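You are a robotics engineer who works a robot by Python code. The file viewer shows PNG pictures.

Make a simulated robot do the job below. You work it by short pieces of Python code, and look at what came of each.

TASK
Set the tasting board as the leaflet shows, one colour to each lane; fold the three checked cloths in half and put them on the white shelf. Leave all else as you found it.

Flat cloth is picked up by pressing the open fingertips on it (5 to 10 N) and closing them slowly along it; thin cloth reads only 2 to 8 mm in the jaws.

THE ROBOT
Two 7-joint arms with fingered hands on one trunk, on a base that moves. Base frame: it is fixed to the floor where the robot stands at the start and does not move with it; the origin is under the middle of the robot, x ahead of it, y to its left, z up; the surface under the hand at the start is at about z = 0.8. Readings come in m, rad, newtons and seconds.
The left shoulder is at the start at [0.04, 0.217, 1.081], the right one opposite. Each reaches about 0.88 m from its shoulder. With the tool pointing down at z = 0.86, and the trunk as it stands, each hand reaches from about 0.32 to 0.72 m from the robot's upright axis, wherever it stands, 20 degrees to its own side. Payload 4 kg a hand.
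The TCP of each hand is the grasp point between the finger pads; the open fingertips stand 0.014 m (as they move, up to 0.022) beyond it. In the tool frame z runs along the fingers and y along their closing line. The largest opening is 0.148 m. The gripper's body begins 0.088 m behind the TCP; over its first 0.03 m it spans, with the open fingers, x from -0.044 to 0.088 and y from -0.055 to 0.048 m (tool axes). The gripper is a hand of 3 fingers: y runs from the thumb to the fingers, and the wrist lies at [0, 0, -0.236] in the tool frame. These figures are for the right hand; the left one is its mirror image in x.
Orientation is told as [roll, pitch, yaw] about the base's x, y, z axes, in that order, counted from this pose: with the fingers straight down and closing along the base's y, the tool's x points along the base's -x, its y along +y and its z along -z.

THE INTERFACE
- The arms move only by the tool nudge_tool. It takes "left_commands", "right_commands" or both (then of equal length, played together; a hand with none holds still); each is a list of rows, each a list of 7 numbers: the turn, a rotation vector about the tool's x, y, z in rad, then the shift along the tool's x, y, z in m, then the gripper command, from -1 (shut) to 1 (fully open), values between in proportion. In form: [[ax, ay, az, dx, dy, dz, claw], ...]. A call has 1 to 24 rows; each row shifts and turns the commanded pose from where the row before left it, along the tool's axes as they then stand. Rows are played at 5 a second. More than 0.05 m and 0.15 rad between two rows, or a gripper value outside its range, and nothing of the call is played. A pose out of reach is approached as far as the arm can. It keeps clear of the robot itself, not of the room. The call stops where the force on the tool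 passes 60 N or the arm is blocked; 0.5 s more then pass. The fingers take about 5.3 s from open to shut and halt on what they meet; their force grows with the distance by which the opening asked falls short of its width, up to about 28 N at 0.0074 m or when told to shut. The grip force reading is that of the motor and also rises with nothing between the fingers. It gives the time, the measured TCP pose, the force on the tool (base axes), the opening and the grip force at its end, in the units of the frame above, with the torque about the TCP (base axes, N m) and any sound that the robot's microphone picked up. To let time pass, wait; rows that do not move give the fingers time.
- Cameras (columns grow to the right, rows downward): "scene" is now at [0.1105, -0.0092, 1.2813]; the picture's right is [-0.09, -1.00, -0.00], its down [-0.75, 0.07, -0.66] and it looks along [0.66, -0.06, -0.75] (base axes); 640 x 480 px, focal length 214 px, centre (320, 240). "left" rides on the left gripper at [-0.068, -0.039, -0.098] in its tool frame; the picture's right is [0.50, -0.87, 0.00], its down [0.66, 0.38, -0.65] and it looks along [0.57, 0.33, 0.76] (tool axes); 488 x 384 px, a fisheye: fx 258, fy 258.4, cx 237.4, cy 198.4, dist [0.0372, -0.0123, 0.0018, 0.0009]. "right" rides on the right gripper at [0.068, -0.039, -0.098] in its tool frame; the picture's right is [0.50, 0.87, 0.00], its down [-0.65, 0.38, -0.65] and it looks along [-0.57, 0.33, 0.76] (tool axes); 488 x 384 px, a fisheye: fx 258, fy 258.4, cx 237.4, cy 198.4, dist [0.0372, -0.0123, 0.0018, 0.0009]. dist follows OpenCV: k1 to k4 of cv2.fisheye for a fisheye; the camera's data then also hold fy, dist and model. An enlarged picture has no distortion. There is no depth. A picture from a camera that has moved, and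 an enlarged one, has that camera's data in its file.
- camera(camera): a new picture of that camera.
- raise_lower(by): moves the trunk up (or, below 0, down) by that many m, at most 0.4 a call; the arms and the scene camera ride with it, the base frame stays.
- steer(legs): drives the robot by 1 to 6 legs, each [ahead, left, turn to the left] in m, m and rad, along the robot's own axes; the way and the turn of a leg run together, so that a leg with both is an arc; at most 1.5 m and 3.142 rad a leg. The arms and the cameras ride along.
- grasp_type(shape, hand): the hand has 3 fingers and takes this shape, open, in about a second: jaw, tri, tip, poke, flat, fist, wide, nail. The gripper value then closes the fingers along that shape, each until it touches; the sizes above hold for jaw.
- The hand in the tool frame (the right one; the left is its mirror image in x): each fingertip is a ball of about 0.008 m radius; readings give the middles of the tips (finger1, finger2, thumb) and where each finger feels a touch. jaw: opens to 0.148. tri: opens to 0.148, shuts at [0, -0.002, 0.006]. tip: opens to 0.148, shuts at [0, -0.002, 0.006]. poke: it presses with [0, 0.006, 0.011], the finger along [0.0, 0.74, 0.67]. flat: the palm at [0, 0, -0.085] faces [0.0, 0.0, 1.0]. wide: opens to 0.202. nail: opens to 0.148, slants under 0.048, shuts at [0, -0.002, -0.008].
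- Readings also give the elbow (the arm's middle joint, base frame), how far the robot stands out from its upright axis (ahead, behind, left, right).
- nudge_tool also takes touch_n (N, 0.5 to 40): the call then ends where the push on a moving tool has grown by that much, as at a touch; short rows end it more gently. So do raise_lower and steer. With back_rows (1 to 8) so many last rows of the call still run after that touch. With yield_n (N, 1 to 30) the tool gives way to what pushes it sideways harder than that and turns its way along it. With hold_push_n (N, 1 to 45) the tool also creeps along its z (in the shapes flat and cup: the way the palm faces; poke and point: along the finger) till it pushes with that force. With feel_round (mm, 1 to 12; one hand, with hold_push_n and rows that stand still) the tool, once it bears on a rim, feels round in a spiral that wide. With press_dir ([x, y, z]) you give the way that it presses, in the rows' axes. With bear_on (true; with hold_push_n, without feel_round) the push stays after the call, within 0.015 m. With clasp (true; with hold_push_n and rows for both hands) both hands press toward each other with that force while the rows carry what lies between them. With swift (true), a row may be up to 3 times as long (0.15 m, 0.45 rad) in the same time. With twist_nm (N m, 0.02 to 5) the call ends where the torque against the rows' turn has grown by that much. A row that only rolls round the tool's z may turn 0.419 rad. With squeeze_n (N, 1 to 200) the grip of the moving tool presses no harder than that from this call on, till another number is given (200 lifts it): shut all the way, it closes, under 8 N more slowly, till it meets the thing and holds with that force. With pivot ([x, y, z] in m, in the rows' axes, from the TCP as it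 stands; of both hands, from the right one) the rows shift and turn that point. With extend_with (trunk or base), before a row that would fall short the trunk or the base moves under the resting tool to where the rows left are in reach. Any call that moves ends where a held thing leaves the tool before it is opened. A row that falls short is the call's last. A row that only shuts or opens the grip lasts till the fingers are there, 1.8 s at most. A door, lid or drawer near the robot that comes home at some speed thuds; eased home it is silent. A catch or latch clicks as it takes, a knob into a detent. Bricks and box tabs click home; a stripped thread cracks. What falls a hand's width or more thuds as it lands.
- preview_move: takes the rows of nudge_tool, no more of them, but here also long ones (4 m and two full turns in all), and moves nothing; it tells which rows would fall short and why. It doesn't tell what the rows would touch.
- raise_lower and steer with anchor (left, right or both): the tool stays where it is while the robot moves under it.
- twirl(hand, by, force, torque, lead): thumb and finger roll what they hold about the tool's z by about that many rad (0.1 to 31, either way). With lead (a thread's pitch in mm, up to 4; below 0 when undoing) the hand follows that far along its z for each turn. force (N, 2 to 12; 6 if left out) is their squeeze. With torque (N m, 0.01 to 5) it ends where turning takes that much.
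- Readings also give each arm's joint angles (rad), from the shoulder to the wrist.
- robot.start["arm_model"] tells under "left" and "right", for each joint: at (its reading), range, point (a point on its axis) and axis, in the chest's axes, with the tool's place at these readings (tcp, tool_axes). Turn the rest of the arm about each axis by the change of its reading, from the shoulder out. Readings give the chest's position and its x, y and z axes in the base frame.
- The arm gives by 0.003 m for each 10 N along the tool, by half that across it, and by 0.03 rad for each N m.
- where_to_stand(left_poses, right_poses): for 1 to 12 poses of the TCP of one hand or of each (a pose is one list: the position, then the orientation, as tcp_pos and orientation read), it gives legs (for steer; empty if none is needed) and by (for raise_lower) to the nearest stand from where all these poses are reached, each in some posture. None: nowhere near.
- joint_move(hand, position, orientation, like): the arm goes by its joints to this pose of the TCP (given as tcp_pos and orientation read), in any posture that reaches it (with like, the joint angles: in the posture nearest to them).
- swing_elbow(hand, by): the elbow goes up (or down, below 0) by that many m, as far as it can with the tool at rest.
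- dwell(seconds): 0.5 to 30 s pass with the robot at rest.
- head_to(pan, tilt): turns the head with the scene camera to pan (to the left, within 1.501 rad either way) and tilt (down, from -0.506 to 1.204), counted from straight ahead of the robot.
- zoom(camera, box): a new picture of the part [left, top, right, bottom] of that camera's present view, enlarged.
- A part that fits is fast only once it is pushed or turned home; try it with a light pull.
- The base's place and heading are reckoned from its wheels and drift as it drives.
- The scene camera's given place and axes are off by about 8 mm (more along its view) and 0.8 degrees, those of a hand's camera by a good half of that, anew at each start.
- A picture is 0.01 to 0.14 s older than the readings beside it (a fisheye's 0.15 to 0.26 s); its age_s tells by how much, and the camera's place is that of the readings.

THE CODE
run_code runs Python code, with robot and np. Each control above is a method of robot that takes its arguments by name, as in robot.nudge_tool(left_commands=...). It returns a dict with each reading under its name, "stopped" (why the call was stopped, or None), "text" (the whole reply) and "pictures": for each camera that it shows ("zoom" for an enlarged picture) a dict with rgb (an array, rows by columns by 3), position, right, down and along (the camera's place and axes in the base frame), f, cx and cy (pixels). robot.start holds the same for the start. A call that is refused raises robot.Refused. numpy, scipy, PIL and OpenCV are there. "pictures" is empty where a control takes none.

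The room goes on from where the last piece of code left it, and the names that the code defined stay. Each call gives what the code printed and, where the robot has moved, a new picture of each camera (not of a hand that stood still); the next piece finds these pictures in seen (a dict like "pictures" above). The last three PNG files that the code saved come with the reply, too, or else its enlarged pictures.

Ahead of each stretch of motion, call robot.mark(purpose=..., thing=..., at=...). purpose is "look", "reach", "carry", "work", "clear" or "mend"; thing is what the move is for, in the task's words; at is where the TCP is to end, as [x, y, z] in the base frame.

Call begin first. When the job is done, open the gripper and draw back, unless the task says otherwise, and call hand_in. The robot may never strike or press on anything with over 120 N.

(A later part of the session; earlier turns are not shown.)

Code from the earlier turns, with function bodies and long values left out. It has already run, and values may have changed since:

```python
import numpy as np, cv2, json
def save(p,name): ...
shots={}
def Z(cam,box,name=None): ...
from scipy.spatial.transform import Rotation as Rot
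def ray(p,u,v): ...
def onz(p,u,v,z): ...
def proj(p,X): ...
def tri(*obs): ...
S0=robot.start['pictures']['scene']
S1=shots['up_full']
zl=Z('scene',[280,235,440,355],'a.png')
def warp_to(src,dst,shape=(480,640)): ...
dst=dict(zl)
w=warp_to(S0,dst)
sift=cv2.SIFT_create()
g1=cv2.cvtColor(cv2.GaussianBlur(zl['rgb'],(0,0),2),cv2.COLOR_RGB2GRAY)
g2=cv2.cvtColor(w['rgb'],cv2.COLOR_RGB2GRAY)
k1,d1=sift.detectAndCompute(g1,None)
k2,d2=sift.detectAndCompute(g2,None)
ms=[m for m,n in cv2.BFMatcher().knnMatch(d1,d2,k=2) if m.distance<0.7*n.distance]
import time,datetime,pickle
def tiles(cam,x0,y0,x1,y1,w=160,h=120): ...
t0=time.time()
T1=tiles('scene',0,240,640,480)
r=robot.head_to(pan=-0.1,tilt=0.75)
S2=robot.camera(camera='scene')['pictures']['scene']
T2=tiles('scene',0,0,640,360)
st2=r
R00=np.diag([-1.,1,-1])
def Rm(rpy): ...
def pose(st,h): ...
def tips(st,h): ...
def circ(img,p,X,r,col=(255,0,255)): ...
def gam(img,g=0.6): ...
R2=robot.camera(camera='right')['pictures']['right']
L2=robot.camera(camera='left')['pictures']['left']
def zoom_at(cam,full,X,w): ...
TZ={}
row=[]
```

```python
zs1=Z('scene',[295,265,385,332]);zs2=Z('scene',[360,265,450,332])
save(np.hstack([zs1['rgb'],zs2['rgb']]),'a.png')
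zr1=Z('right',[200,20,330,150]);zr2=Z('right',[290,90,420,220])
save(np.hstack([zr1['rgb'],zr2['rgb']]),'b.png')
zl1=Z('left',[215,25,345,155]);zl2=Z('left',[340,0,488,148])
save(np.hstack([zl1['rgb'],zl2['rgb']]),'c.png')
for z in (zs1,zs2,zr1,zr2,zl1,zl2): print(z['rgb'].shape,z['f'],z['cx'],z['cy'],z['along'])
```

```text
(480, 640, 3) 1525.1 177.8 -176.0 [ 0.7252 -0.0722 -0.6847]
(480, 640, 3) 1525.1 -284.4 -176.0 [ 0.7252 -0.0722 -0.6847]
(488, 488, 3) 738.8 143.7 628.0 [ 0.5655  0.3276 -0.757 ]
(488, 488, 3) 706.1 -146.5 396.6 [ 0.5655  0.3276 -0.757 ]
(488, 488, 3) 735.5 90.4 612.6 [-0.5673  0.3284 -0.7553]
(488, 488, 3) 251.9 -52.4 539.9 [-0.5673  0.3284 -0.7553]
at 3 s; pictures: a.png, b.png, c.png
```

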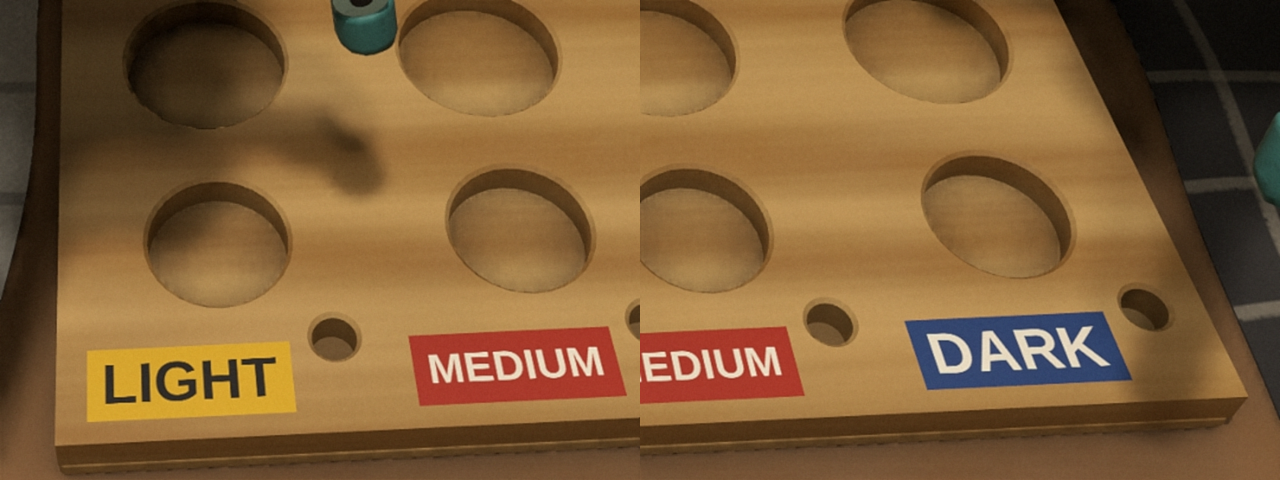

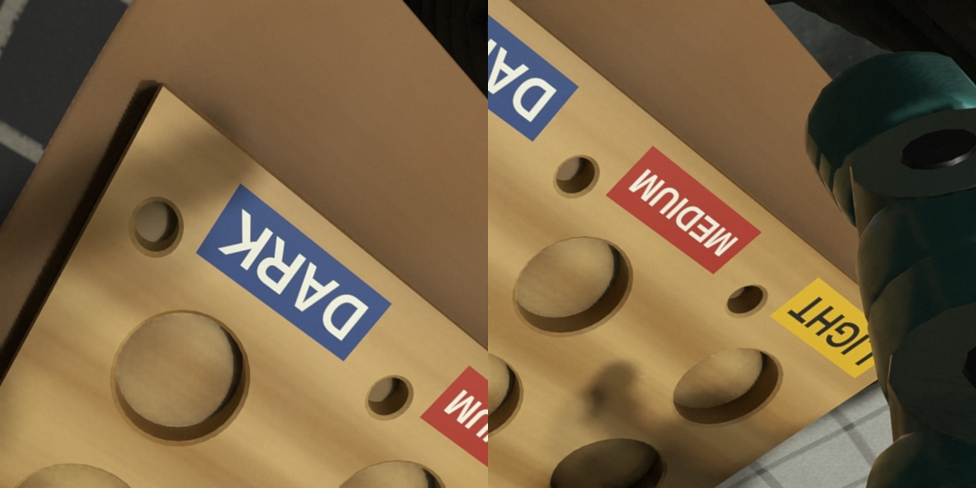

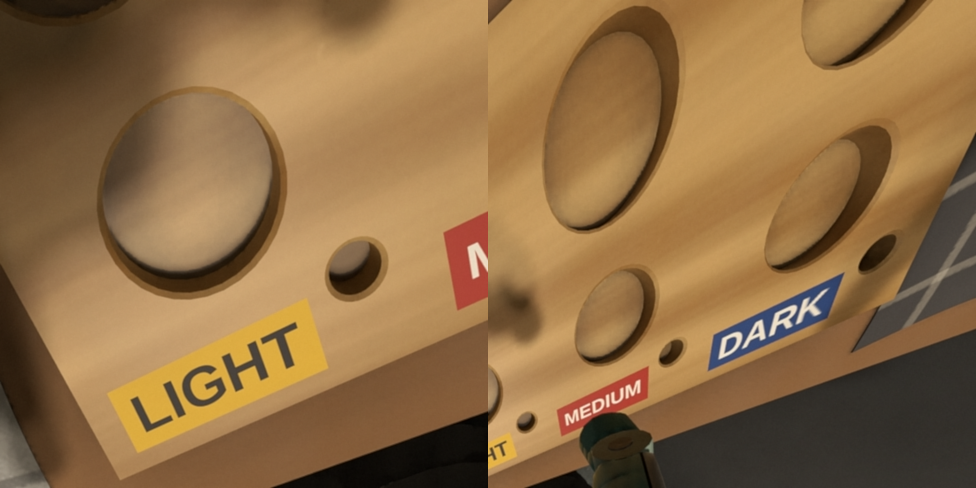

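```python
from scipy.optimize import least_squares
from scipy.sparse import lil_matrix
CAL={'scene':np.zeros(6),'left':np.zeros(6),'right':np.zeros(6)}
def cor(p,cam,c=None):
    c=CAL[cam] if c is None else c
    q=dict(p);M=np.array([p['right'],p['down'],p['along']],float).T
    U,_,Vt=np.linalg.svd(M);M=U@Vt
    M2=M@Rot.from_rotvec(c[:3]).as_matrix()
    q['position']=np.array(p['position'])+M@c[3:];q['right'],q['down'],q['along']=M2.T
    return q
OBS=[]  # cam,pic,id,u,v,sigma
def add(cam,p,d,s=1.0):
    for k,(u,v) in d.items(): OBS.append((cam,p,k,u,v,s))
add('scene',zs1,dict(bLTL=(87,351),bLTR=(289,342),bLBR=(296,412),bLBL=(87,422),bMTL=(409,336),bMTR=(609,327),bMBR=(627,395),bMBL=(420,405),bFL=(55,446)))
add('scene',zs2,dict(bDTL=(265,321),bDTR=(463,311),bDBR=(492,379),bDBL=(286,390),bFR=(607,397),bMTR=(146,327),bMBR=(164,395)))
add('right',zr1,dict(bDTL=(345,361),bDTR=(196,253),bDBR=(240,184),bDBL=(391,304),bFR=(161,85),bMTR=(419,417),bMBR=(470,365)))
add('right',zr2,dict(bDTL=(45,141),bDBL=(90,86),bMTR=(118,195),bMBR=(165,146),bMBL=(273,232),bMTL=(226,274),bLTR=(283,316),bLBR=(330,278),bLTL=(367,378)))
add('left',zl1,dict(bLTL=(108,393),bLTR=(307,298),bLBR=(328,367),bLBL=(138,452),bFL=(121,480),bMTL=(444,233),bMBL=(457,310)))
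add('left',zl2,dict(bDTL=(226,335),bDTR=(357,272),bDBR=(340,318),bDBL=(220,370),bMTL=(69,410),bMTR=(160,368),bMBR=(160,399),bMBL=(73,436),bFR=(406,300)))
# known points: fingertips
KN=[]
for (h,i),(du,dv) in {('left',1):(20,-19),('left',2):(22,-20),('right',0):(16,-24),('right',1):(13,-24),('right',2):(24,-29)}.items():
    KN.append(('scene',TZ['scene',h,i],tips(st2,h)[i],320+du,240+dv,5,7))
for cam,offs in {'right':[(25,0),(24,8),(25,0)],'left':[(-33,0),(-29,-3),(-33,0)]}.items():
    for i,(du,dv) in enumerate(offs):
        X=tips(st2,cam)[i];u,v=proj(TZ[cam,i],X);KN.append((cam,TZ[cam,i],X,u+du,v+dv,5,15))
# S1<->S2 matches
def feats(T):
    K=[];D=[]
    for z in T:
        k,d=sift.detectAndCompute(cv2.cvtColor(gam(z['rgb']),cv2.COLOR_RGB2GRAY),None)
        if d is None: continue
        K+=[(z,)+kk.pt for kk in k];D.append(d)
    return K,np.vstack(D)
K1,D1=feats(T1);K2,D2=feats(T2)
M12=[]
for m,n in cv2.BFMatcher().knnMatch(D1,D2,k=2):
    if m.distance<0.6*n.distance:
        X,res=tri(K1[m.queryIdx],K2[m.trainIdx])
        if res[0]<0.008 and 0.25<X[0]<1.0: M12.append((K1[m.queryIdx],K2[m.trainIdx],X,res[0]))
print(len(M12))
rng=np.random.default_rng(0)
leafM=[m for m in M12 if m[2][2]>1.17 and m[2][0]>0.45 and m[2][1]<0];oth=[m for m in M12 if not(m[2][2]>1.17 and m[2][0]>0.45 and m[2][1]<0)]
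print(len(leafM),len(oth))
sel=[leafM[i] for i in rng.choice(len(leafM),min(40,len(leafM)),replace=False)]+oth[:40]
for i,(a,b,X,_) in enumerate(sel):
    OBS.append(('scene',a[0],'s%d'%i,a[1],a[2],1.0));OBS.append(('scene',b[0],'s%d'%i,b[1],b[2],1.0))
PTS={}
def BA(verbose=True):
    global CAL,PTS,ZB
    ids=sorted({o[2] for o in OBS});cams=['scene','left','right']
    P0=[PTS[k] if k in PTS else tri(*[(cor(o[1],o[0]),o[3],o[4]) for o in OBS if o[2]==k])[0] for k in ids]
    ix={k:i for i,k in enumerate(ids)};bi=[ix[k] for k in ids if k[0]=='b']
    grp={}
    for o in OBS: grp.setdefault(id(o[1]),[]).append(o)
    G=[(g[0][0],g[0][1],np.array([ix[o[2]] for o in g]),np.array([[o[3],o[4]] for o in g]),np.array([o[5] for o in g])) for g in grp.values()]
    def f(x):
        C={c:x[6*i:6*i+6] for i,c in enumerate(cams)};P=x[19:].reshape(-1,3);r=[]
        for cam,p,I,uv,s in G: r.append(((proj(cor(p,cam,C[cam]),P[I])+0*uv-uv)/s[:,None]).ravel())
        for cam,p,X,u,v,su,sv in KN: r.append((proj(cor(p,cam,C[cam]),X)-[u,v])/[su,sv])
        r.append((P[bi,2]-x[18])/0.0003)
        r.append(C['scene']/[.01,.01,.01,.006,.006,.01])
        for c in ('left','right'): r.append(C[c]/[.006,.006,.006,.003,.003,.005])
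        return np.concatenate(r)
    x0=np.concatenate([CAL[c] for c in cams]+[[0.825]]+P0)
    s=least_squares(f,x0,loss='soft_l1',f_scale=2,x_scale=0.001,max_nfev=40)
    for i,c in enumerate(cams): CAL[c]=s.x[6*i:6*i+6]
    PTS=dict(zip(ids,s.x[19:].reshape(-1,3)));ZB=s.x[18]
    sd=np.sqrt(np.diag(np.linalg.inv(s.jac.T@s.jac)))
    if verbose:
        for i,c in enumerate(cams): print(c,CAL[c],sd[6*i:6*i+6])
        print('ZB',ZB,sd[18],'rms',np.sqrt(np.mean(s.fun**2)),'med',np.median(abs(s.fun)))
    return s
s=BA()
for k in PTS:
    if k[0]=='b':print(k,PTS[k])
print(np.array([PTS[k] for k in PTS if k[0]=='s'])[::3])
```

```text
61
51 10
scene [ 0.0085 -0.0043  0.0118 -0.0035  0.009  -0.0056] [0.0014 0.0021 0.0004 0.001  0.0004 0.0014]
left [-0.0038 -0.0055  0.0048  0.0044  0.0007 -0.0002] [0.0047 0.0029 0.0023 0.0006 0.0011 0.0006]
right [-0.0027 -0.0169 -0.0077 -0.0001 -0.0003  0.0011] [0.0042 0.0033 0.0029 0.0007 0.0011 0.0007]
ZB 0.8224028816136566 0.00113174733403953 rms 0.8208050134198361 med 0.16617988923282212
bDBL [ 0.3206 -0.2062  0.8222]
bDBR [ 0.3167 -0.2724  0.8224]
bDTL [ 0.3442 -0.2077  0.8226]
bDTR [ 0.3405 -0.2739  0.8224]
bFL [0.3266 0.0147 0.8224]
bFR [ 0.3071 -0.3065  0.8221]
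bLBL [0.3333 0.0043 0.8224]
bLBR [ 0.3294 -0.0616  0.8223]
bLTL [0.3572 0.0028 0.8224]
bLTR [ 0.3531 -0.063   0.8225]
bMBL [ 0.3271 -0.1009  0.8224]
bMBR [ 0.3229 -0.1668  0.8226]
bMTL [ 0.3507 -0.1024  0.8225]
bMTR [ 0.3466 -0.1684  0.8224]
[[ 0.4849 -0.228   1.2481]
 [ 0.4985 -0.0813  1.2224]
 [ 0.5113 -0.0655  1.2401]
 [ 0.4859 -0.175   1.2367]
 [ 0.526  -0.0926  1.2755]
 [ 0.5003 -0.1018  1.2313]
 [ 0.4847 -0.1619  1.2317]
 [ 0.4962 -0.1039  1.2274]
 [ 0.4914 -0.1473  1.2361]
 [ 0.501  -0.1458  1.2272]
 [ 0.526  -0.0926  1.2755]
 [ 0.485  -0.1403  1.2182]
 [ 0.369   0.0841  1.2039]
 [ 0.3556  0.0325  1.1858]
 [ 0.499  -0.3374  0.8557]
 [ 0.4565 -0.2322  1.2027]
 [ 0.4859 -0.1454  1.2204]]
at 3 s; pictures: none, as the robot has not moved
```

```python
zsh=Z('scene',[320,100,480,220]);
im=np.hstack([gam(zsh['rgb']),gam(zl['rgb'])]);save(im,'a.png')
zb1=Z('scene',[140,205,290,280]);zb2=Z('scene',[340,205,500,280])
save(np.vstack([gam(zb1['rgb']),gam(zb2['rgb'])]),'b.png')
zr3=Z('right',[170,205,300,335]);zr4=Z('right',[275,235,395,355]);zr5=Z('right',[70,140,200,270])
save(np.hstack([gam(zr5['rgb']),gam(zr3['rgb']),gam(zr4['rgb'])]),'c.png')
for nm,z in (('zsh',zsh),('zl',zl)):
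    g=cv2.GaussianBlur(cv2.cvtColor(z['rgb'],cv2.COLOR_RGB2GRAY).astype(float),(9,1),0)
    for u in (130,320,560):
        d=np.diff(g[:,u]);v0=130 if nm=='zsh' else 320
        pk=[(v+0.5,round(d[v])) for v in range(v0,v0+130) if abs(d[v])>3.5 and abs(d[v])>=abs(d[v-2:v+3]).max()]
        print(nm,u,pk)
```

```text
zsh 130 [(137.5, 79), (145.5, -5), (154.5, -103), (158.5, 39), (166.5, 41), (171.5, 8), (178.5, 4), (185.5, 10), (190.5, -24), (227.5, -52)]
zsh 320 [(138.5, 76), (155.5, -95), (159.5, 45), (166.5, 47), (172.5, 8), (182.5, 11), (188.5, -21), (225.5, -49)]
zsh 560 [(137.5, -83), (156.5, -102), (160.5, 36), (168.5, 57), (174.5, 10), (180.5, 8), (185.5, -21), (218.5, -4), (223.5, -42)]
zl 130 [(332.5, 70), (348.5, -95), (356.5, 38), (364.5, 7), (370.5, 4), (384.5, 7), (390.5, -21), (423.5, -48)]
zl 320 [(326.5, -74), (343.5, -99), (352.5, 52), (357.5, 7), (361.5, 4), (374.5, 13), (380.5, -21), (413.5, -50)]
zl 560 [(320.5, -64), (337.5, -97), (346.5, 52), (352.5, 6), (362.5, 16), (368.5, -19), (400.5, -51)]
at 3 s; pictures: a.png, b.png, c.png
```

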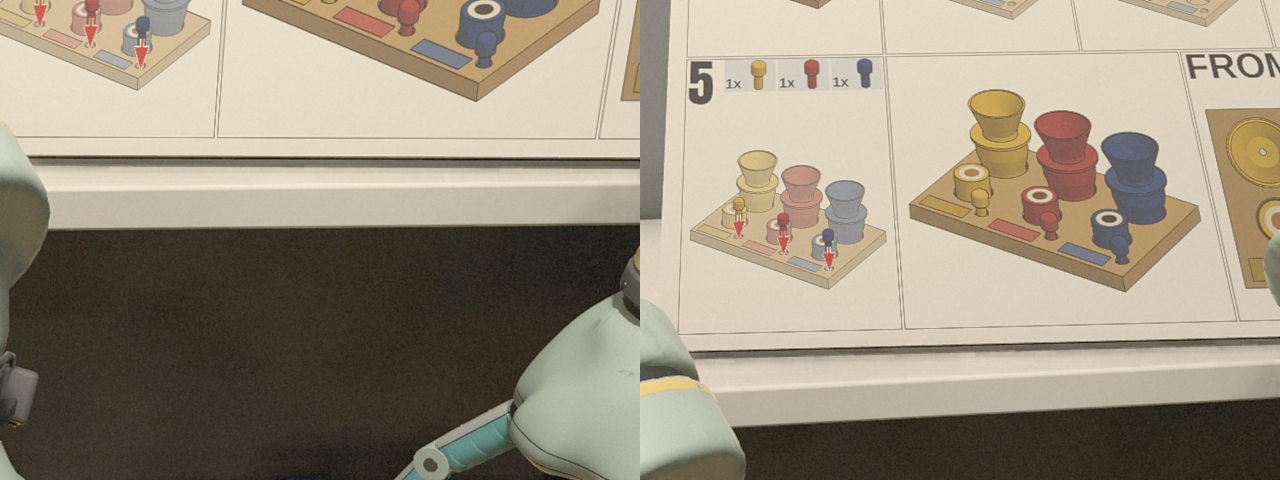

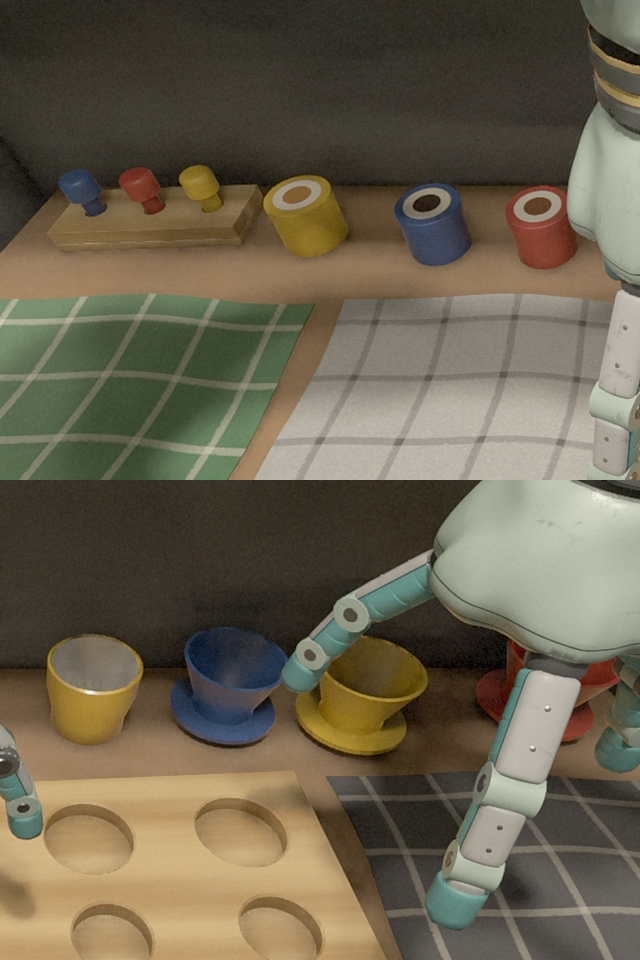

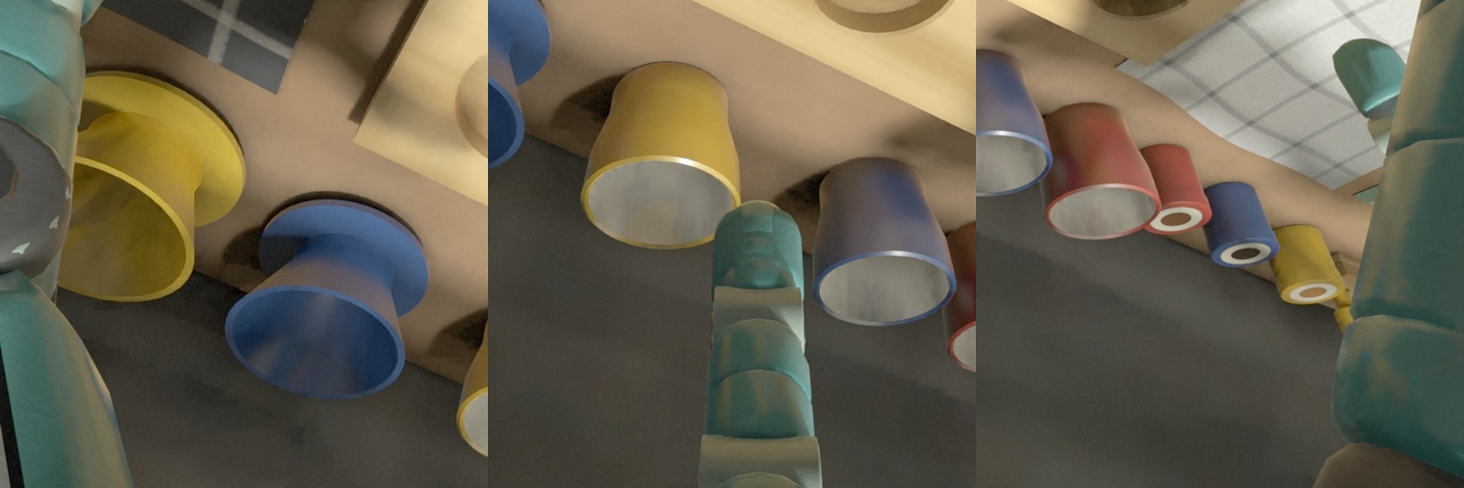

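```python
def plane(p,a,b):
    o,d1=ray(p,*a);_,d2=ray(p,*b);n=np.cross(d1,d2);n/=np.linalg.norm(n);return n,n@o
def hit(p,uv,pl):
    o,d=ray(p,*uv);return o+d*(pl[1]-pl[0]@o)/(pl[0]@d)
A=cor(zsh,'scene');B=cor(zl,'scene')
for nm,va,vb in [('top',(190.5,185.5),(390.5,368.5)),('bot',(227.5,223.5),(423.5,400.5)),('leaf',(154.5,156.5),(348.5,337.5))]:
    pl=plane(B,(130,vb[0]),(560,vb[1]))
    print(nm,hit(A,(130,va[0]),pl),hit(A,(560,va[1]),pl))
b1=cor(zb1,'scene');b2=cor(zb2,'scene');r3=cor(zr3,'right');r4=cor(zr4,'right');r5=cor(zr5,'right')
print('ycup top',tri((b2,95,663-480),(r3,660-488,200)))
print('bdrip top',tri((b2,236,659-480),(r5,315,342)))
print('ydrip top',tri((b2,370,668-480),(r5,115,228)))
print('rtin top',tri((b1,538,206),(r4,1176-976,219)))
print('btin top',tri((b1,427,203),(r4,1246-976,254)))
print('ytin top',tri((b1,296,194),(r4,1315-976,292)))
print('cloth corner',tri((b2,328,776-480),(r5,277,94)))
print('board BR',tri((b2,295,771-480),(r5,354,142)))
print('white BR',onz(r4,1117-976,68,0.802))
print('bcup',onz(r3,885-488,287,0.86),'rcup',onz(r4,1101-976,211,0.86))
s2=cor(S2,'scene');s1=cor(S1,'scene')
for n,(u,v) in dict(tabFL=(52,350),tabFR=(594,352),tabBL=(154,229)).items(): print(n,onz(s2,u,v,0.8))
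print('table back',onz(b1,55,193,0.8),onz(b1,370,186,0.8),onz(b2,20,668-480,0.8),onz(b2,460,669-480,0.8))
for n,(u,v) in dict(b=(80,181),r=(139,179),y=(199,176)).items(): print(n,onz(b1,u,v,0.855))
```

```text
top [ 0.445  -0.0919  1.1639] [ 0.421  -0.2542  1.1661]
bot [ 0.4476 -0.0939  1.1482] [ 0.4233 -0.2629  1.1502]
leaf [ 0.4652 -0.0957  1.1709] [ 0.4346 -0.2598  1.1722]
ycup top (array([ 0.6001, -0.1889,  0.8616]), [0.0007, 0.0007])
bdrip top (array([ 0.5938, -0.2991,  0.8609]), [0.0001, 0.0001])
ydrip top (array([ 0.5575, -0.3855,  0.8705]), [0.0021, 0.0021])
rtin top (array([0.6266, 0.1143, 0.8452]), [0.0001, 0.0001])
btin top (array([0.6398, 0.1964, 0.8453]), [0.0, 0.0])
ytin top (array([0.6609, 0.2961, 0.8452]), [0.0008, 0.0008])
cloth corner (array([ 0.5156, -0.3546,  0.8046]), [0.0002, 0.0002])
board BR (array([ 0.506 , -0.3182,  0.8253]), [0.0005, 0.0005])
white BR [0.5566 0.012  0.802 ]
bcup [ 0.6106 -0.0552  0.86  ] rcup [0.6228 0.04   0.86  ]
tabFL [0.3476 0.5627 0.8   ]
tabFR [ 0.2166 -0.5918  0.8   ]
tabBL [0.7589 0.5312 0.8   ]
table back [0.7447 0.5288 0.8   ] [0.7224 0.2684 0.8   ] [ 0.6741 -0.1486  0.8   ] [ 0.6271 -0.5281  0.8   ]
b [0.6849 0.456  0.855 ]
r [0.682  0.4125 0.855 ]
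y [0.6803 0.3685 0.855 ]
at 3 s; pictures: none, as the robot has not moved
```

```python
AM=robot.start['arm_model']
def fk(h,q,chest,axes=None):
    m=AM[h];R=np.eye(3);t=np.zeros(3);P=[];Ax=[]
    for i in range(7):
        a=np.array(m['axis'][i]);a=a/np.linalg.norm(a);p=np.array(m['point'][i])
        P.append(R@p+t);Ax.append(R@a)
        Ri=Rot.from_rotvec(a*(q[i]-m['at'][i])).as_matrix()
        t=t+R@(p-Ri@p);R=R@Ri
    tcp=R@np.array(m['tcp'])+t;Rt=R@np.array(m['tool_axes']).T
    C=np.eye(3) if axes is None else np.array(axes).T
    return np.array(P)@C.T+chest,np.array(Ax)@C.T,C@tcp+chest,C@Rt
def fks(st,h): return fk(h,st[h+'_joint angles'],np.array(st['chest position']),st['chest axes'])
for h in ('left','right'):
    P,Ax,tcp,Rt=fks(st2,h);print(h,P,Ax,tcp,Rt,sep='\n')
def overlay(z,st,hands=('left','right')):
    im=gam(z['rgb']).copy();c=cor(z,'scene')
    for h in hands:
        P,Ax,tcp,Rt=fks(st,h)
        for i in (3,4,5,6):
            a,b=proj(c,[P[i]-0.06*Ax[i],P[i]+0.06*Ax[i]]);cv2.arrowedLine(im,tuple(a.astype(int)),tuple(b.astype(int)),(255,0,0),1,cv2.LINE_AA)
        for r_,col in ((0.05,(255,0,255)),(0.07,(0,255,255))): circ(im,c,P[5],r_,col);circ(im,c,P[3],r_,col)
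        circ(im,c,P[4],0.04)
    return im
za=Z('scene',[0,40,360,310]);zb=Z('scene',[400,30,640,210])
save(np.hstack([overlay(za,st2),overlay(zb,st2)]),'a.png')
save(overlay(S1,st2),'b.png')
ul=cor(shots['up_l'],'scene');ur=cor(shots['up_r'],'scene')
for z in (1.15,1.165,1.18):
    print(z,'back-left',onz(ul,219,216,z),onz(ul,640,202,z),'left edge',onz(ul,0,286,z),'front-right',onz(ur,543,279,z),'rod foot',onz(ur,460,249,z))
```

```text
left
[[ 0.0401  0.1464  1.0813]
 [ 0.0401  0.2165  1.0813]
 [ 0.1412  0.2436  1.1136]
 [ 0.3843  0.2777  1.1912]
 [ 0.4018  0.1857  1.1965]
 [ 0.3787 -0.0016  1.1887]
 [ 0.3789 -0.0016  1.1337]]
[[ 0.     -1.      0.    ]
 [-0.3043 -0.      0.9526]
 [-0.923  -0.2474 -0.2948]
 [ 0.3038  0.0021 -0.9528]
 [ 0.1222  0.9917  0.0411]
 [ 0.7718  0.3884  0.5035]
 [-0.0039 -0.0008  1.    ]]
[ 0.3796 -0.0014  0.9531]
[[-1.      0.0004  0.0039]
 [ 0.0004  1.      0.0008]
 [-0.0039  0.0008 -1.    ]]
right
[[ 0.04   -0.1464  1.0813]
 [ 0.04   -0.2166  1.0813]
 [ 0.0965 -0.3102  1.0896]
 [ 0.25   -0.514   1.1242]
 [ 0.2999 -0.4467  1.1666]
 [ 0.3523 -0.2782  1.2338]
 [ 0.3524 -0.278   1.1788]]
[[ 0.     -1.      0.    ]
 [ 0.1476  0.0001 -0.9891]
 [ 0.5151 -0.8537  0.0769]
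 [-0.4617 -0.2008  0.864 ]
 [ 0.2773  0.8925  0.3556]
 [-0.2376  0.8332 -0.4994]
 [ 0.0012  0.0013 -1.    ]]
[ 0.3526 -0.2778  0.9981]
[[-1.      0.0044  0.0012]
 [ 0.0044  1.      0.0013]
 [-0.0013  0.0013 -1.    ]]
1.15 back-left [0.7867 0.5273 1.15  ] [0.7426 0.1952 1.15  ] left edge [0.6641 0.5472 1.15  ] front-right [ 0.4094 -0.5955  1.15  ] rod foot [ 0.457  -0.6034  1.15  ]
1.165 back-left [0.7357 0.4856 1.165 ] [0.695  0.1789 1.165 ] left edge [0.6225 0.504  1.165 ] front-right [ 0.3873 -0.5513  1.165 ] rod foot [ 0.4313 -0.5586  1.165 ]
1.18 back-left [0.6847 0.4439 1.18  ] [0.6474 0.1626 1.18  ] left edge [0.5809 0.4608 1.18  ] front-right [ 0.3652 -0.5071  1.18  ] rod foot [ 0.4055 -0.5137  1.18  ]
at 3 s; pictures: a.png, b.png
```

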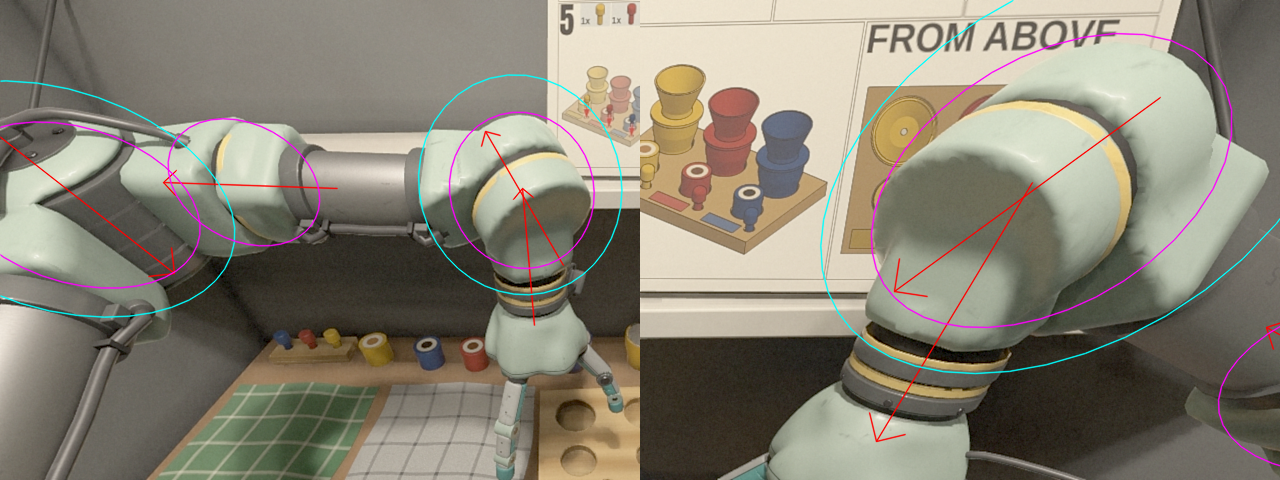

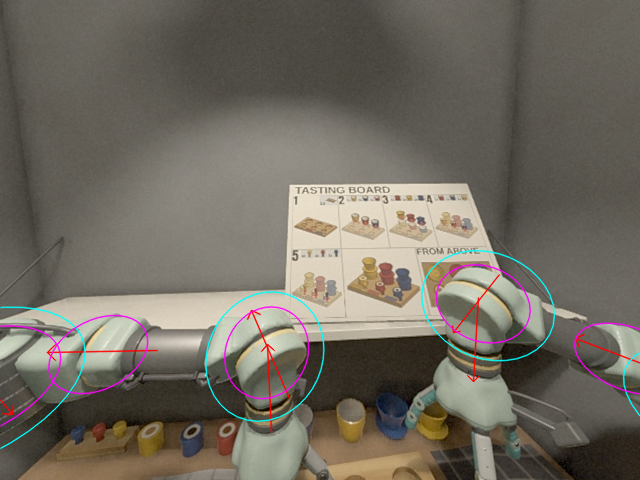

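```python
robot.mark(purpose='reach',thing='cups under the shelf',at=[0.357,-0.279,0.895])
st3=robot.raise_lower(by=-0.10)
print(st3['text'])
S3=robot.camera(camera='scene')['pictures']['scene']
print({a:b for a,b in S3.items() if a!='rgb'})
T3=tiles('scene',0,0,640,360)
zsh3=Z('scene',[320,20,480,140],'a.png')
```

```text
t: 4.8
left_tcp_pos: [0.383, -0.0024, 0.8515]
left_orientation: [0.002, 0.0, 0.0]
left_contact_force: [0.0, 0.0, 0.0]
left_wrist_torque: [0.01, 0.01, -0.01]
left_width: 0.148
left_gripper_force: 0.0
left_shape: jaw
left_fingertips: [[-0.0716, 0.0408, 0.0063], [0.0708, 0.0412, 0.0065], [-0.0001, -0.0812, 0.0059]]
left_joint angles: [1.88, 0.25, -1.571, 1.95, -1.857, 1.859, -0.468]
left_elbow: [0.384, 0.278, 1.091]
right_tcp_pos: [0.3569, -0.2784, 0.8966]
right_orientation: [0.003, 0.002, -0.003]
right_contact_force: [-0.6, -0.1, -0.2]
right_wrist_torque: [0.03, -0.11, 0.01]
right_width: 0.148
right_gripper_force: 0.1
right_shape: jaw
right_fingertips: [[0.0711, 0.0408, 0.0058], [-0.0708, 0.0411, 0.0066], [-0.0002, -0.0815, 0.007]]
right_joint angles: [1.723, 1.021, -1.176, 2.201, -2.171, 2.508, 1.852]
right_elbow: [0.25, -0.513, 1.025]
trunk travel left (down, up): [-0.151, 0.355]
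robot x, y, heading: [-0.0018, -0.0004, -0.0]
stands out: [0.48, 0.28, 0.33, 0.59]
chest position: [0.0039, -0.0013, 0.9805]
chest axes: [[1.0, 0.0, -0.0039], [0.0, 1.0, 0.0013], [0.0039, -0.0013, 1.0]]
head pan, tilt: [-0.099, 0.75]
{'position': array([ 0.1148, -0.0106,  1.1895]), 'right': array([-0.0999, -0.995 , -0.0009]), 'down': array([-0.6812,  0.069 , -0.7288]), 'along': array([ 0.7253, -0.0722, -0.6847]), 'f': 214.5, 'cx': 320.0, 'cy': 240.0, 'age_s': 0.029}
at 5 s; pictures: scene, right, left, a.png
```

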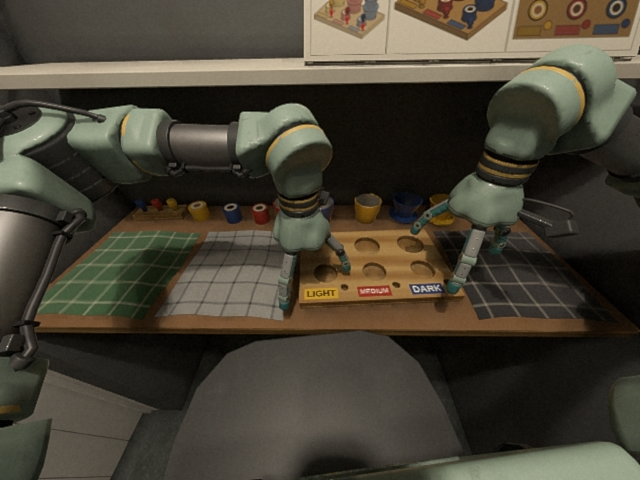

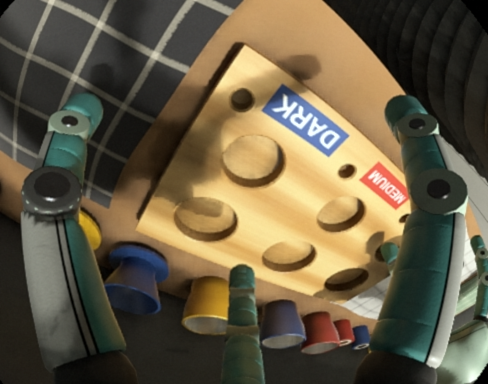

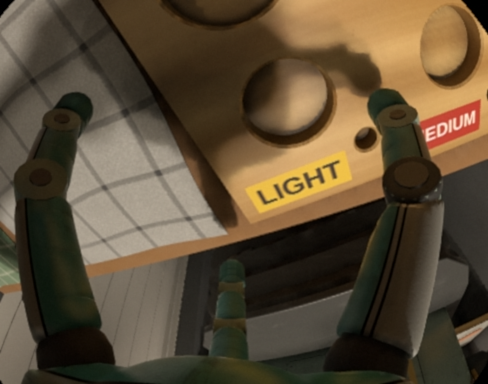

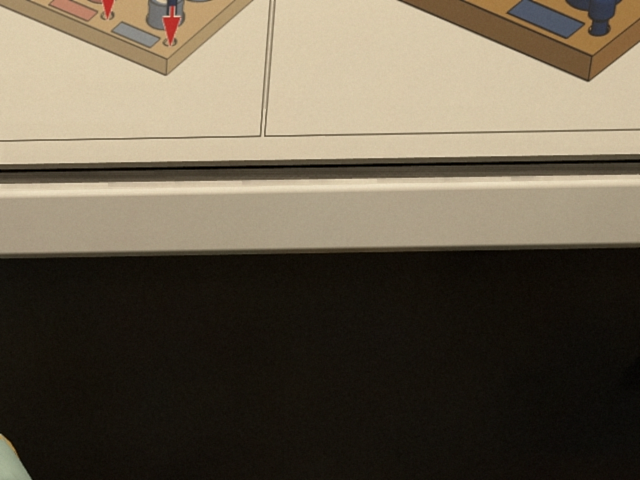

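```python
from scipy.ndimage import map_coordinates
def samp(img,uv):
    return np.stack([map_coordinates(img[...,c].astype(float),[uv[...,1],uv[...,0]],order=1,mode='nearest') for c in range(3)],-1)
def label_fit(z,cam,L,sr=10):
    c=cor(z,cam);ks=['b'+L+s for s in ('TL','TR','BR','BL')];Q=proj(c,np.array([PTS[k] for k in ks]));H,W=z['rgb'].shape[:2]
    img=cv2.GaussianBlur(z['rgb'],(0,0),0.7).astype(float);chroma=img/(img.sum(-1,keepdims=True)+10)
    key={'L':lambda x:x[...,0]+x[...,1]-3*x[...,2],'M':lambda x:x[...,0]-x[...,1],'D':lambda x:x[...,2]-x[...,0]}[L]
    lines=[];cen=Q.mean(0)
    for i in range(4):
        a,b=Q[i],Q[(i+1)%4];d=(b-a)/np.linalg.norm(b-a);n=np.array([-d[1],d[0]]);n*=np.sign(n@(a-cen))
        ss=np.arange(-sr,sr+.01,.25);E=[]
        for t in np.linspace(.08,.92,30):
            p0=a+t*(b-a)
            if not(sr<p0[0]<W-sr and sr<p0[1]<H-sr): continue
            uv=p0+np.outer(ss,n);g=-np.gradient(key(samp(chroma,uv)));j=np.argmax(g)
            if g[j]<0.004 or j<6 or j>len(ss)-7: continue
            v=samp(img,uv[j-6:j+7]);gg=np.linalg.norm(np.gradient(v,axis=0),axis=1)**2
            E.append(p0+n*(gg@ss[j-6:j+7]/gg.sum()))
        if len(E)<10: lines.append(None);continue
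        E=np.array(E);best=None
        for _ in range(60):
            i1,i2=rng.choice(len(E),2,replace=False);dd=E[i2]-E[i1];nn=np.array([-dd[1],dd[0]])/np.linalg.norm(dd);inl=abs((E-E[i1])@nn)<0.7
            if abs(nn@n)>0.985 and (best is None or inl.sum()>best.sum()):best=inl
        if best is None or best.sum()<14: lines.append(None);continue
        E=E[best];m=E.mean(0);nn=np.linalg.svd(E-m)[2][1];lines.append((nn,nn@m))
    out={}
    for i in range(4):
        l1,l2=lines[i-1],lines[i]
        if l1 and l2: out[ks[i]]=np.linalg.solve([l1[0],l2[0]],[l1[1],l2[1]])
    return out,dict(zip(ks,Q))
def labels(cam,full=None,which='LMD',sr=12,keep=True):
    full=full or robot.camera(camera=cam)['pictures'][cam];c=cor(full,cam);H,W=full['rgb'].shape[:2];res=[]
    for L in which:
        X=np.array([PTS['b'+L+s] for s in ('TL','TR','BR','BL')]);Q=proj(c,X)
        if ((X-c['position'])@c['along']).min()<0.03 or Q.min()<8 or Q[:,0].max()>W-8 or Q[:,1].max()>H-8: continue
        w=max(np.ptp(Q,axis=0).max()*1.5,W/5);m=Q.mean(0);h=w*(0.75 if cam=='scene' else 1)
        x0=np.clip(m[0]-w/2,0,W-w);y0=np.clip(m[1]-h/2,0,H-h);z=Z(cam,[x0,y0,x0+w,y0+h])
        o,Qd=label_fit(z,cam,L,sr)
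        print(cam,L,{k[2:]:tuple(np.round(v-Qd[k],1).tolist()) for k,v in o.items()})
        if keep: add(cam,z,o,1.0)
        res.append((z,o))
    return res
for cam in ('scene','right','left'): labels(cam,sr=16)
K3,D3=feats(T3);n=0
for Ka,Da,tag in ((K2,D2,'u'),(K1,D1,'v')):
    c=0
    for m,nn in cv2.BFMatcher().knnMatch(Da,D3,k=2):
        if m.distance<0.65*nn.distance:
            a=Ka[m.queryIdx];b=K3[m.trainIdx]
            try: X,res=tri((cor(a[0],'scene'),)+a[1:],(cor(b[0],'scene'),)+b[1:])
            except: continue
            if res[0]<0.0012 and 0.25<X[0]<0.8 and (abs(X[2]-0.83)<0.05 or X[2]>1.15) and c<30:
                OBS.append(('scene',a[0],tag+str(c),a[1],a[2],1.5));OBS.append(('scene',b[0],tag+str(c),b[1],b[2],1.5));c+=1
    print(tag,c)
s=BA()
g=cv2.GaussianBlur(cv2.cvtColor(zsh3['rgb'],cv2.COLOR_RGB2GRAY).astype(float),(9,1),0)
for u in (130,560):
    d=np.diff(g[:,u]);print(u,[(v+0.5,round(d[v])) for v in range(150,280) if abs(d[v])>3.5 and abs(d[v])>=abs(d[v-2:v+3]).max()])
```

```text
scene L {'TL': (-1.4, -0.3), 'TR': (-0.6, -0.1), 'BR': (-0.9, 0.3), 'BL': (-1.8, 0.3)}
scene M {'TL': (-0.9, -0.2), 'TR': (-0.8, -0.4), 'BR': (-0.6, 0.2), 'BL': (-0.8, 0.4)}
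scene D {'TL': (-0.2, -0.1), 'TR': (-0.3, 0.2), 'BR': (-0.5, 0.4), 'BL': (-0.1, -0.2)}
right L {}
right M {'TL': (5.5, 2.8), 'TR': (5.6, 3.2), 'BR': (6.8, 1.1), 'BL': (7.8, 1.7)}
right D {'TL': (4.2, 2.1), 'TR': (4.7, 1.1), 'BR': (6.5, -1.0), 'BL': (7.0, 1.0)}
left L {'TL': (-2.5, 1.0), 'TR': (-0.0, -0.7), 'BR': (1.0, 1.7), 'BL': (-1.1, 2.1)}
left M {'TR': (4.6, -2.9), 'BR': (4.5, -1.6)}
u 30
v 28
scene [ 0.0086 -0.0065  0.0115 -0.0028  0.0086 -0.006 ] [0.001  0.0013 0.0004 0.0007 0.0003 0.0012]
left [-0.001  -0.0057  0.0041  0.0046  0.0024  0.0003] [0.0016 0.0016 0.0014 0.0004 0.0008 0.0005]
right [-0.0011 -0.0081 -0.0025 -0.0015 -0.0001  0.0033] [0.0013 0.0013 0.0013 0.0006 0.0006 0.0008]
ZB 0.8239449651799071 0.0006358218983336018 rms 0.6940076779843972 med 0.10392592226938291
130 [(161.5, -97), (167.5, -36), (170.5, 34), (177.5, 7), (181.5, 74), (186.5, 13), (195.5, -19), (251.5, -32), (255.5, -40)]
560 [(154.5, -96), (160.5, -40), (163.5, 39), (166.5, -4), (169.5, 8), (175.5, 63), (180.5, 12), (187.5, -15), (243.5, -35), (248.5, -35)]
at 5 s; pictures: 091_zoom.png, 093_zoom.png, 094_zoom.png
```

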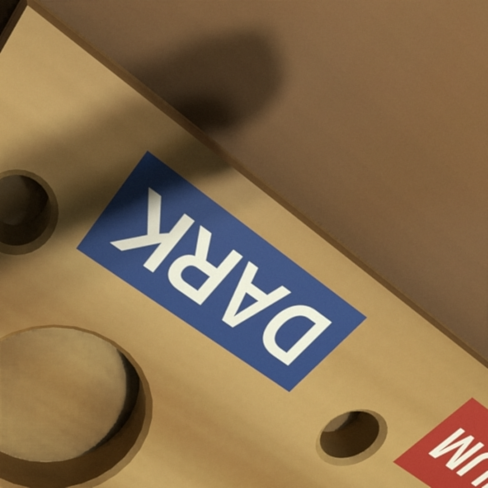

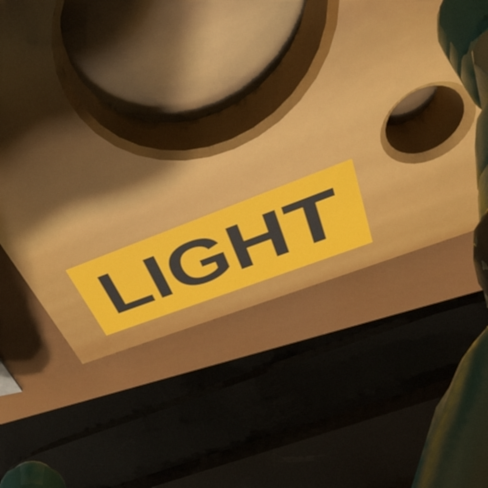

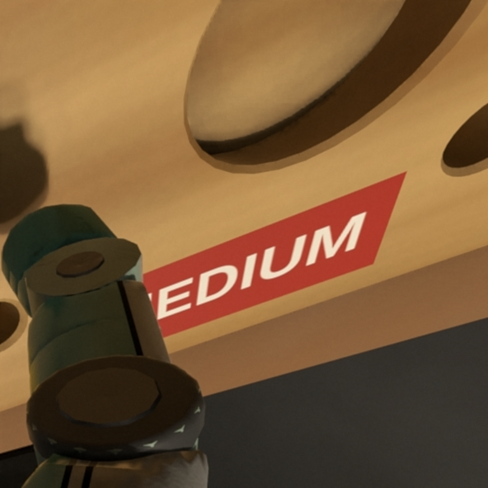

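```python
A=cor(zsh,'scene');B=cor(zl,'scene');C=cor(zsh3,'scene')
for nm,va,vb,vc in [('top',(190.5,185.5),(390.5,368.5),(195.5,187.5)),('bot',(227.5,223.5),(423.5,400.5),(254,247))]:
    for pl in (plane(B,(130,vb[0]),(560,vb[1])),plane(A,(130,va[0]),(560,va[1]))):
        print(nm,hit(C,(130,vc[0]),pl),hit(C,(560,vc[1]),pl))
s3=cor(S3,'scene')
def ortho(pics,z,x0,x1,y0,y1,res=0.0004):
    xs=np.arange(x1,x0,-res);ys=np.arange(y1,y0,-res);X,Y=np.meshgrid(xs,ys,indexing='ij');P=np.stack([X,Y,0*X+z],-1).reshape(-1,3)
    out=np.zeros((len(P),3),np.uint8)
    for p in pics:
        uv=proj(p,P);H,W=p['rgb'].shape[:2];ok=(uv[:,0]>=0)&(uv[:,0]<W-1)&(uv[:,1]>=0)&(uv[:,1]<H-1)&((P-p['position'])@p['along']>0)
        out[ok]=samp(p['rgb'],uv[ok])
    return out.reshape(len(xs),len(ys),3)
def grid(im,x1,y1,res,step=0.05):
    im=im.copy();H,W=im.shape[:2]
    for x in np.arange(np.floor(x1/step)*step,x1-H*res,-step):
        v=int(round((x1-x)/res));cv2.line(im,(0,v),(12,v),(255,0,255),1);cv2.putText(im,'%.2f'%x,(14,v+4),0,0.4,(255,255,255),1)
        for y in np.arange(np.floor(y1/step)*step,y1-W*res,-step): cv2.circle(im,(int(round((y1-y)/res)),v),1,(255,0,255),-1)
    for y in np.arange(np.floor(y1/step)*step,y1-W*res,-step):
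        u=int(round((y1-y)/res));cv2.putText(im,'%.2f'%y,(u-15,12),0,0.4,(255,255,255),1)
    return im
im=ortho([cor(z,'scene') for z in T2+[zs1,zs2]],ZB,0.29,0.55,-0.34,0.04)
save(grid(gam(im),0.55,0.04,0.0004),'a.png')
im=ortho([cor(z,'scene') for z in T2],0.802,0.2,0.8,-0.66,0.6,0.001)
save(grid(gam(im),0.8,0.6,0.001,0.1),'b.png')
zp3=Z('scene',[125,185,215,235]);zt3=Z('scene',[205,185,295,235]);zc3=Z('scene',[345,180,435,240]);zd3=Z('scene',[415,180,505,240])
save(np.vstack([np.hstack([gam(zp3['rgb']),gam(zt3['rgb'])]),np.hstack([gam(zc3['rgb']),gam(zd3['rgb'])])]),'c.png')
```

```text
top [ 0.4513 -0.0844  1.1613] [ 0.4345 -0.2196  1.1616]
top [ 0.4556 -0.0854  1.161 ] [ 0.4397 -0.223   1.1612]
bot [ 0.4534 -0.0863  1.1457] [ 0.4358 -0.2274  1.146 ]
bot [ 0.4574 -0.0872  1.1452] [ 0.4404 -0.2306  1.1454]
at 5 s; pictures: a.png, b.png, c.png
```

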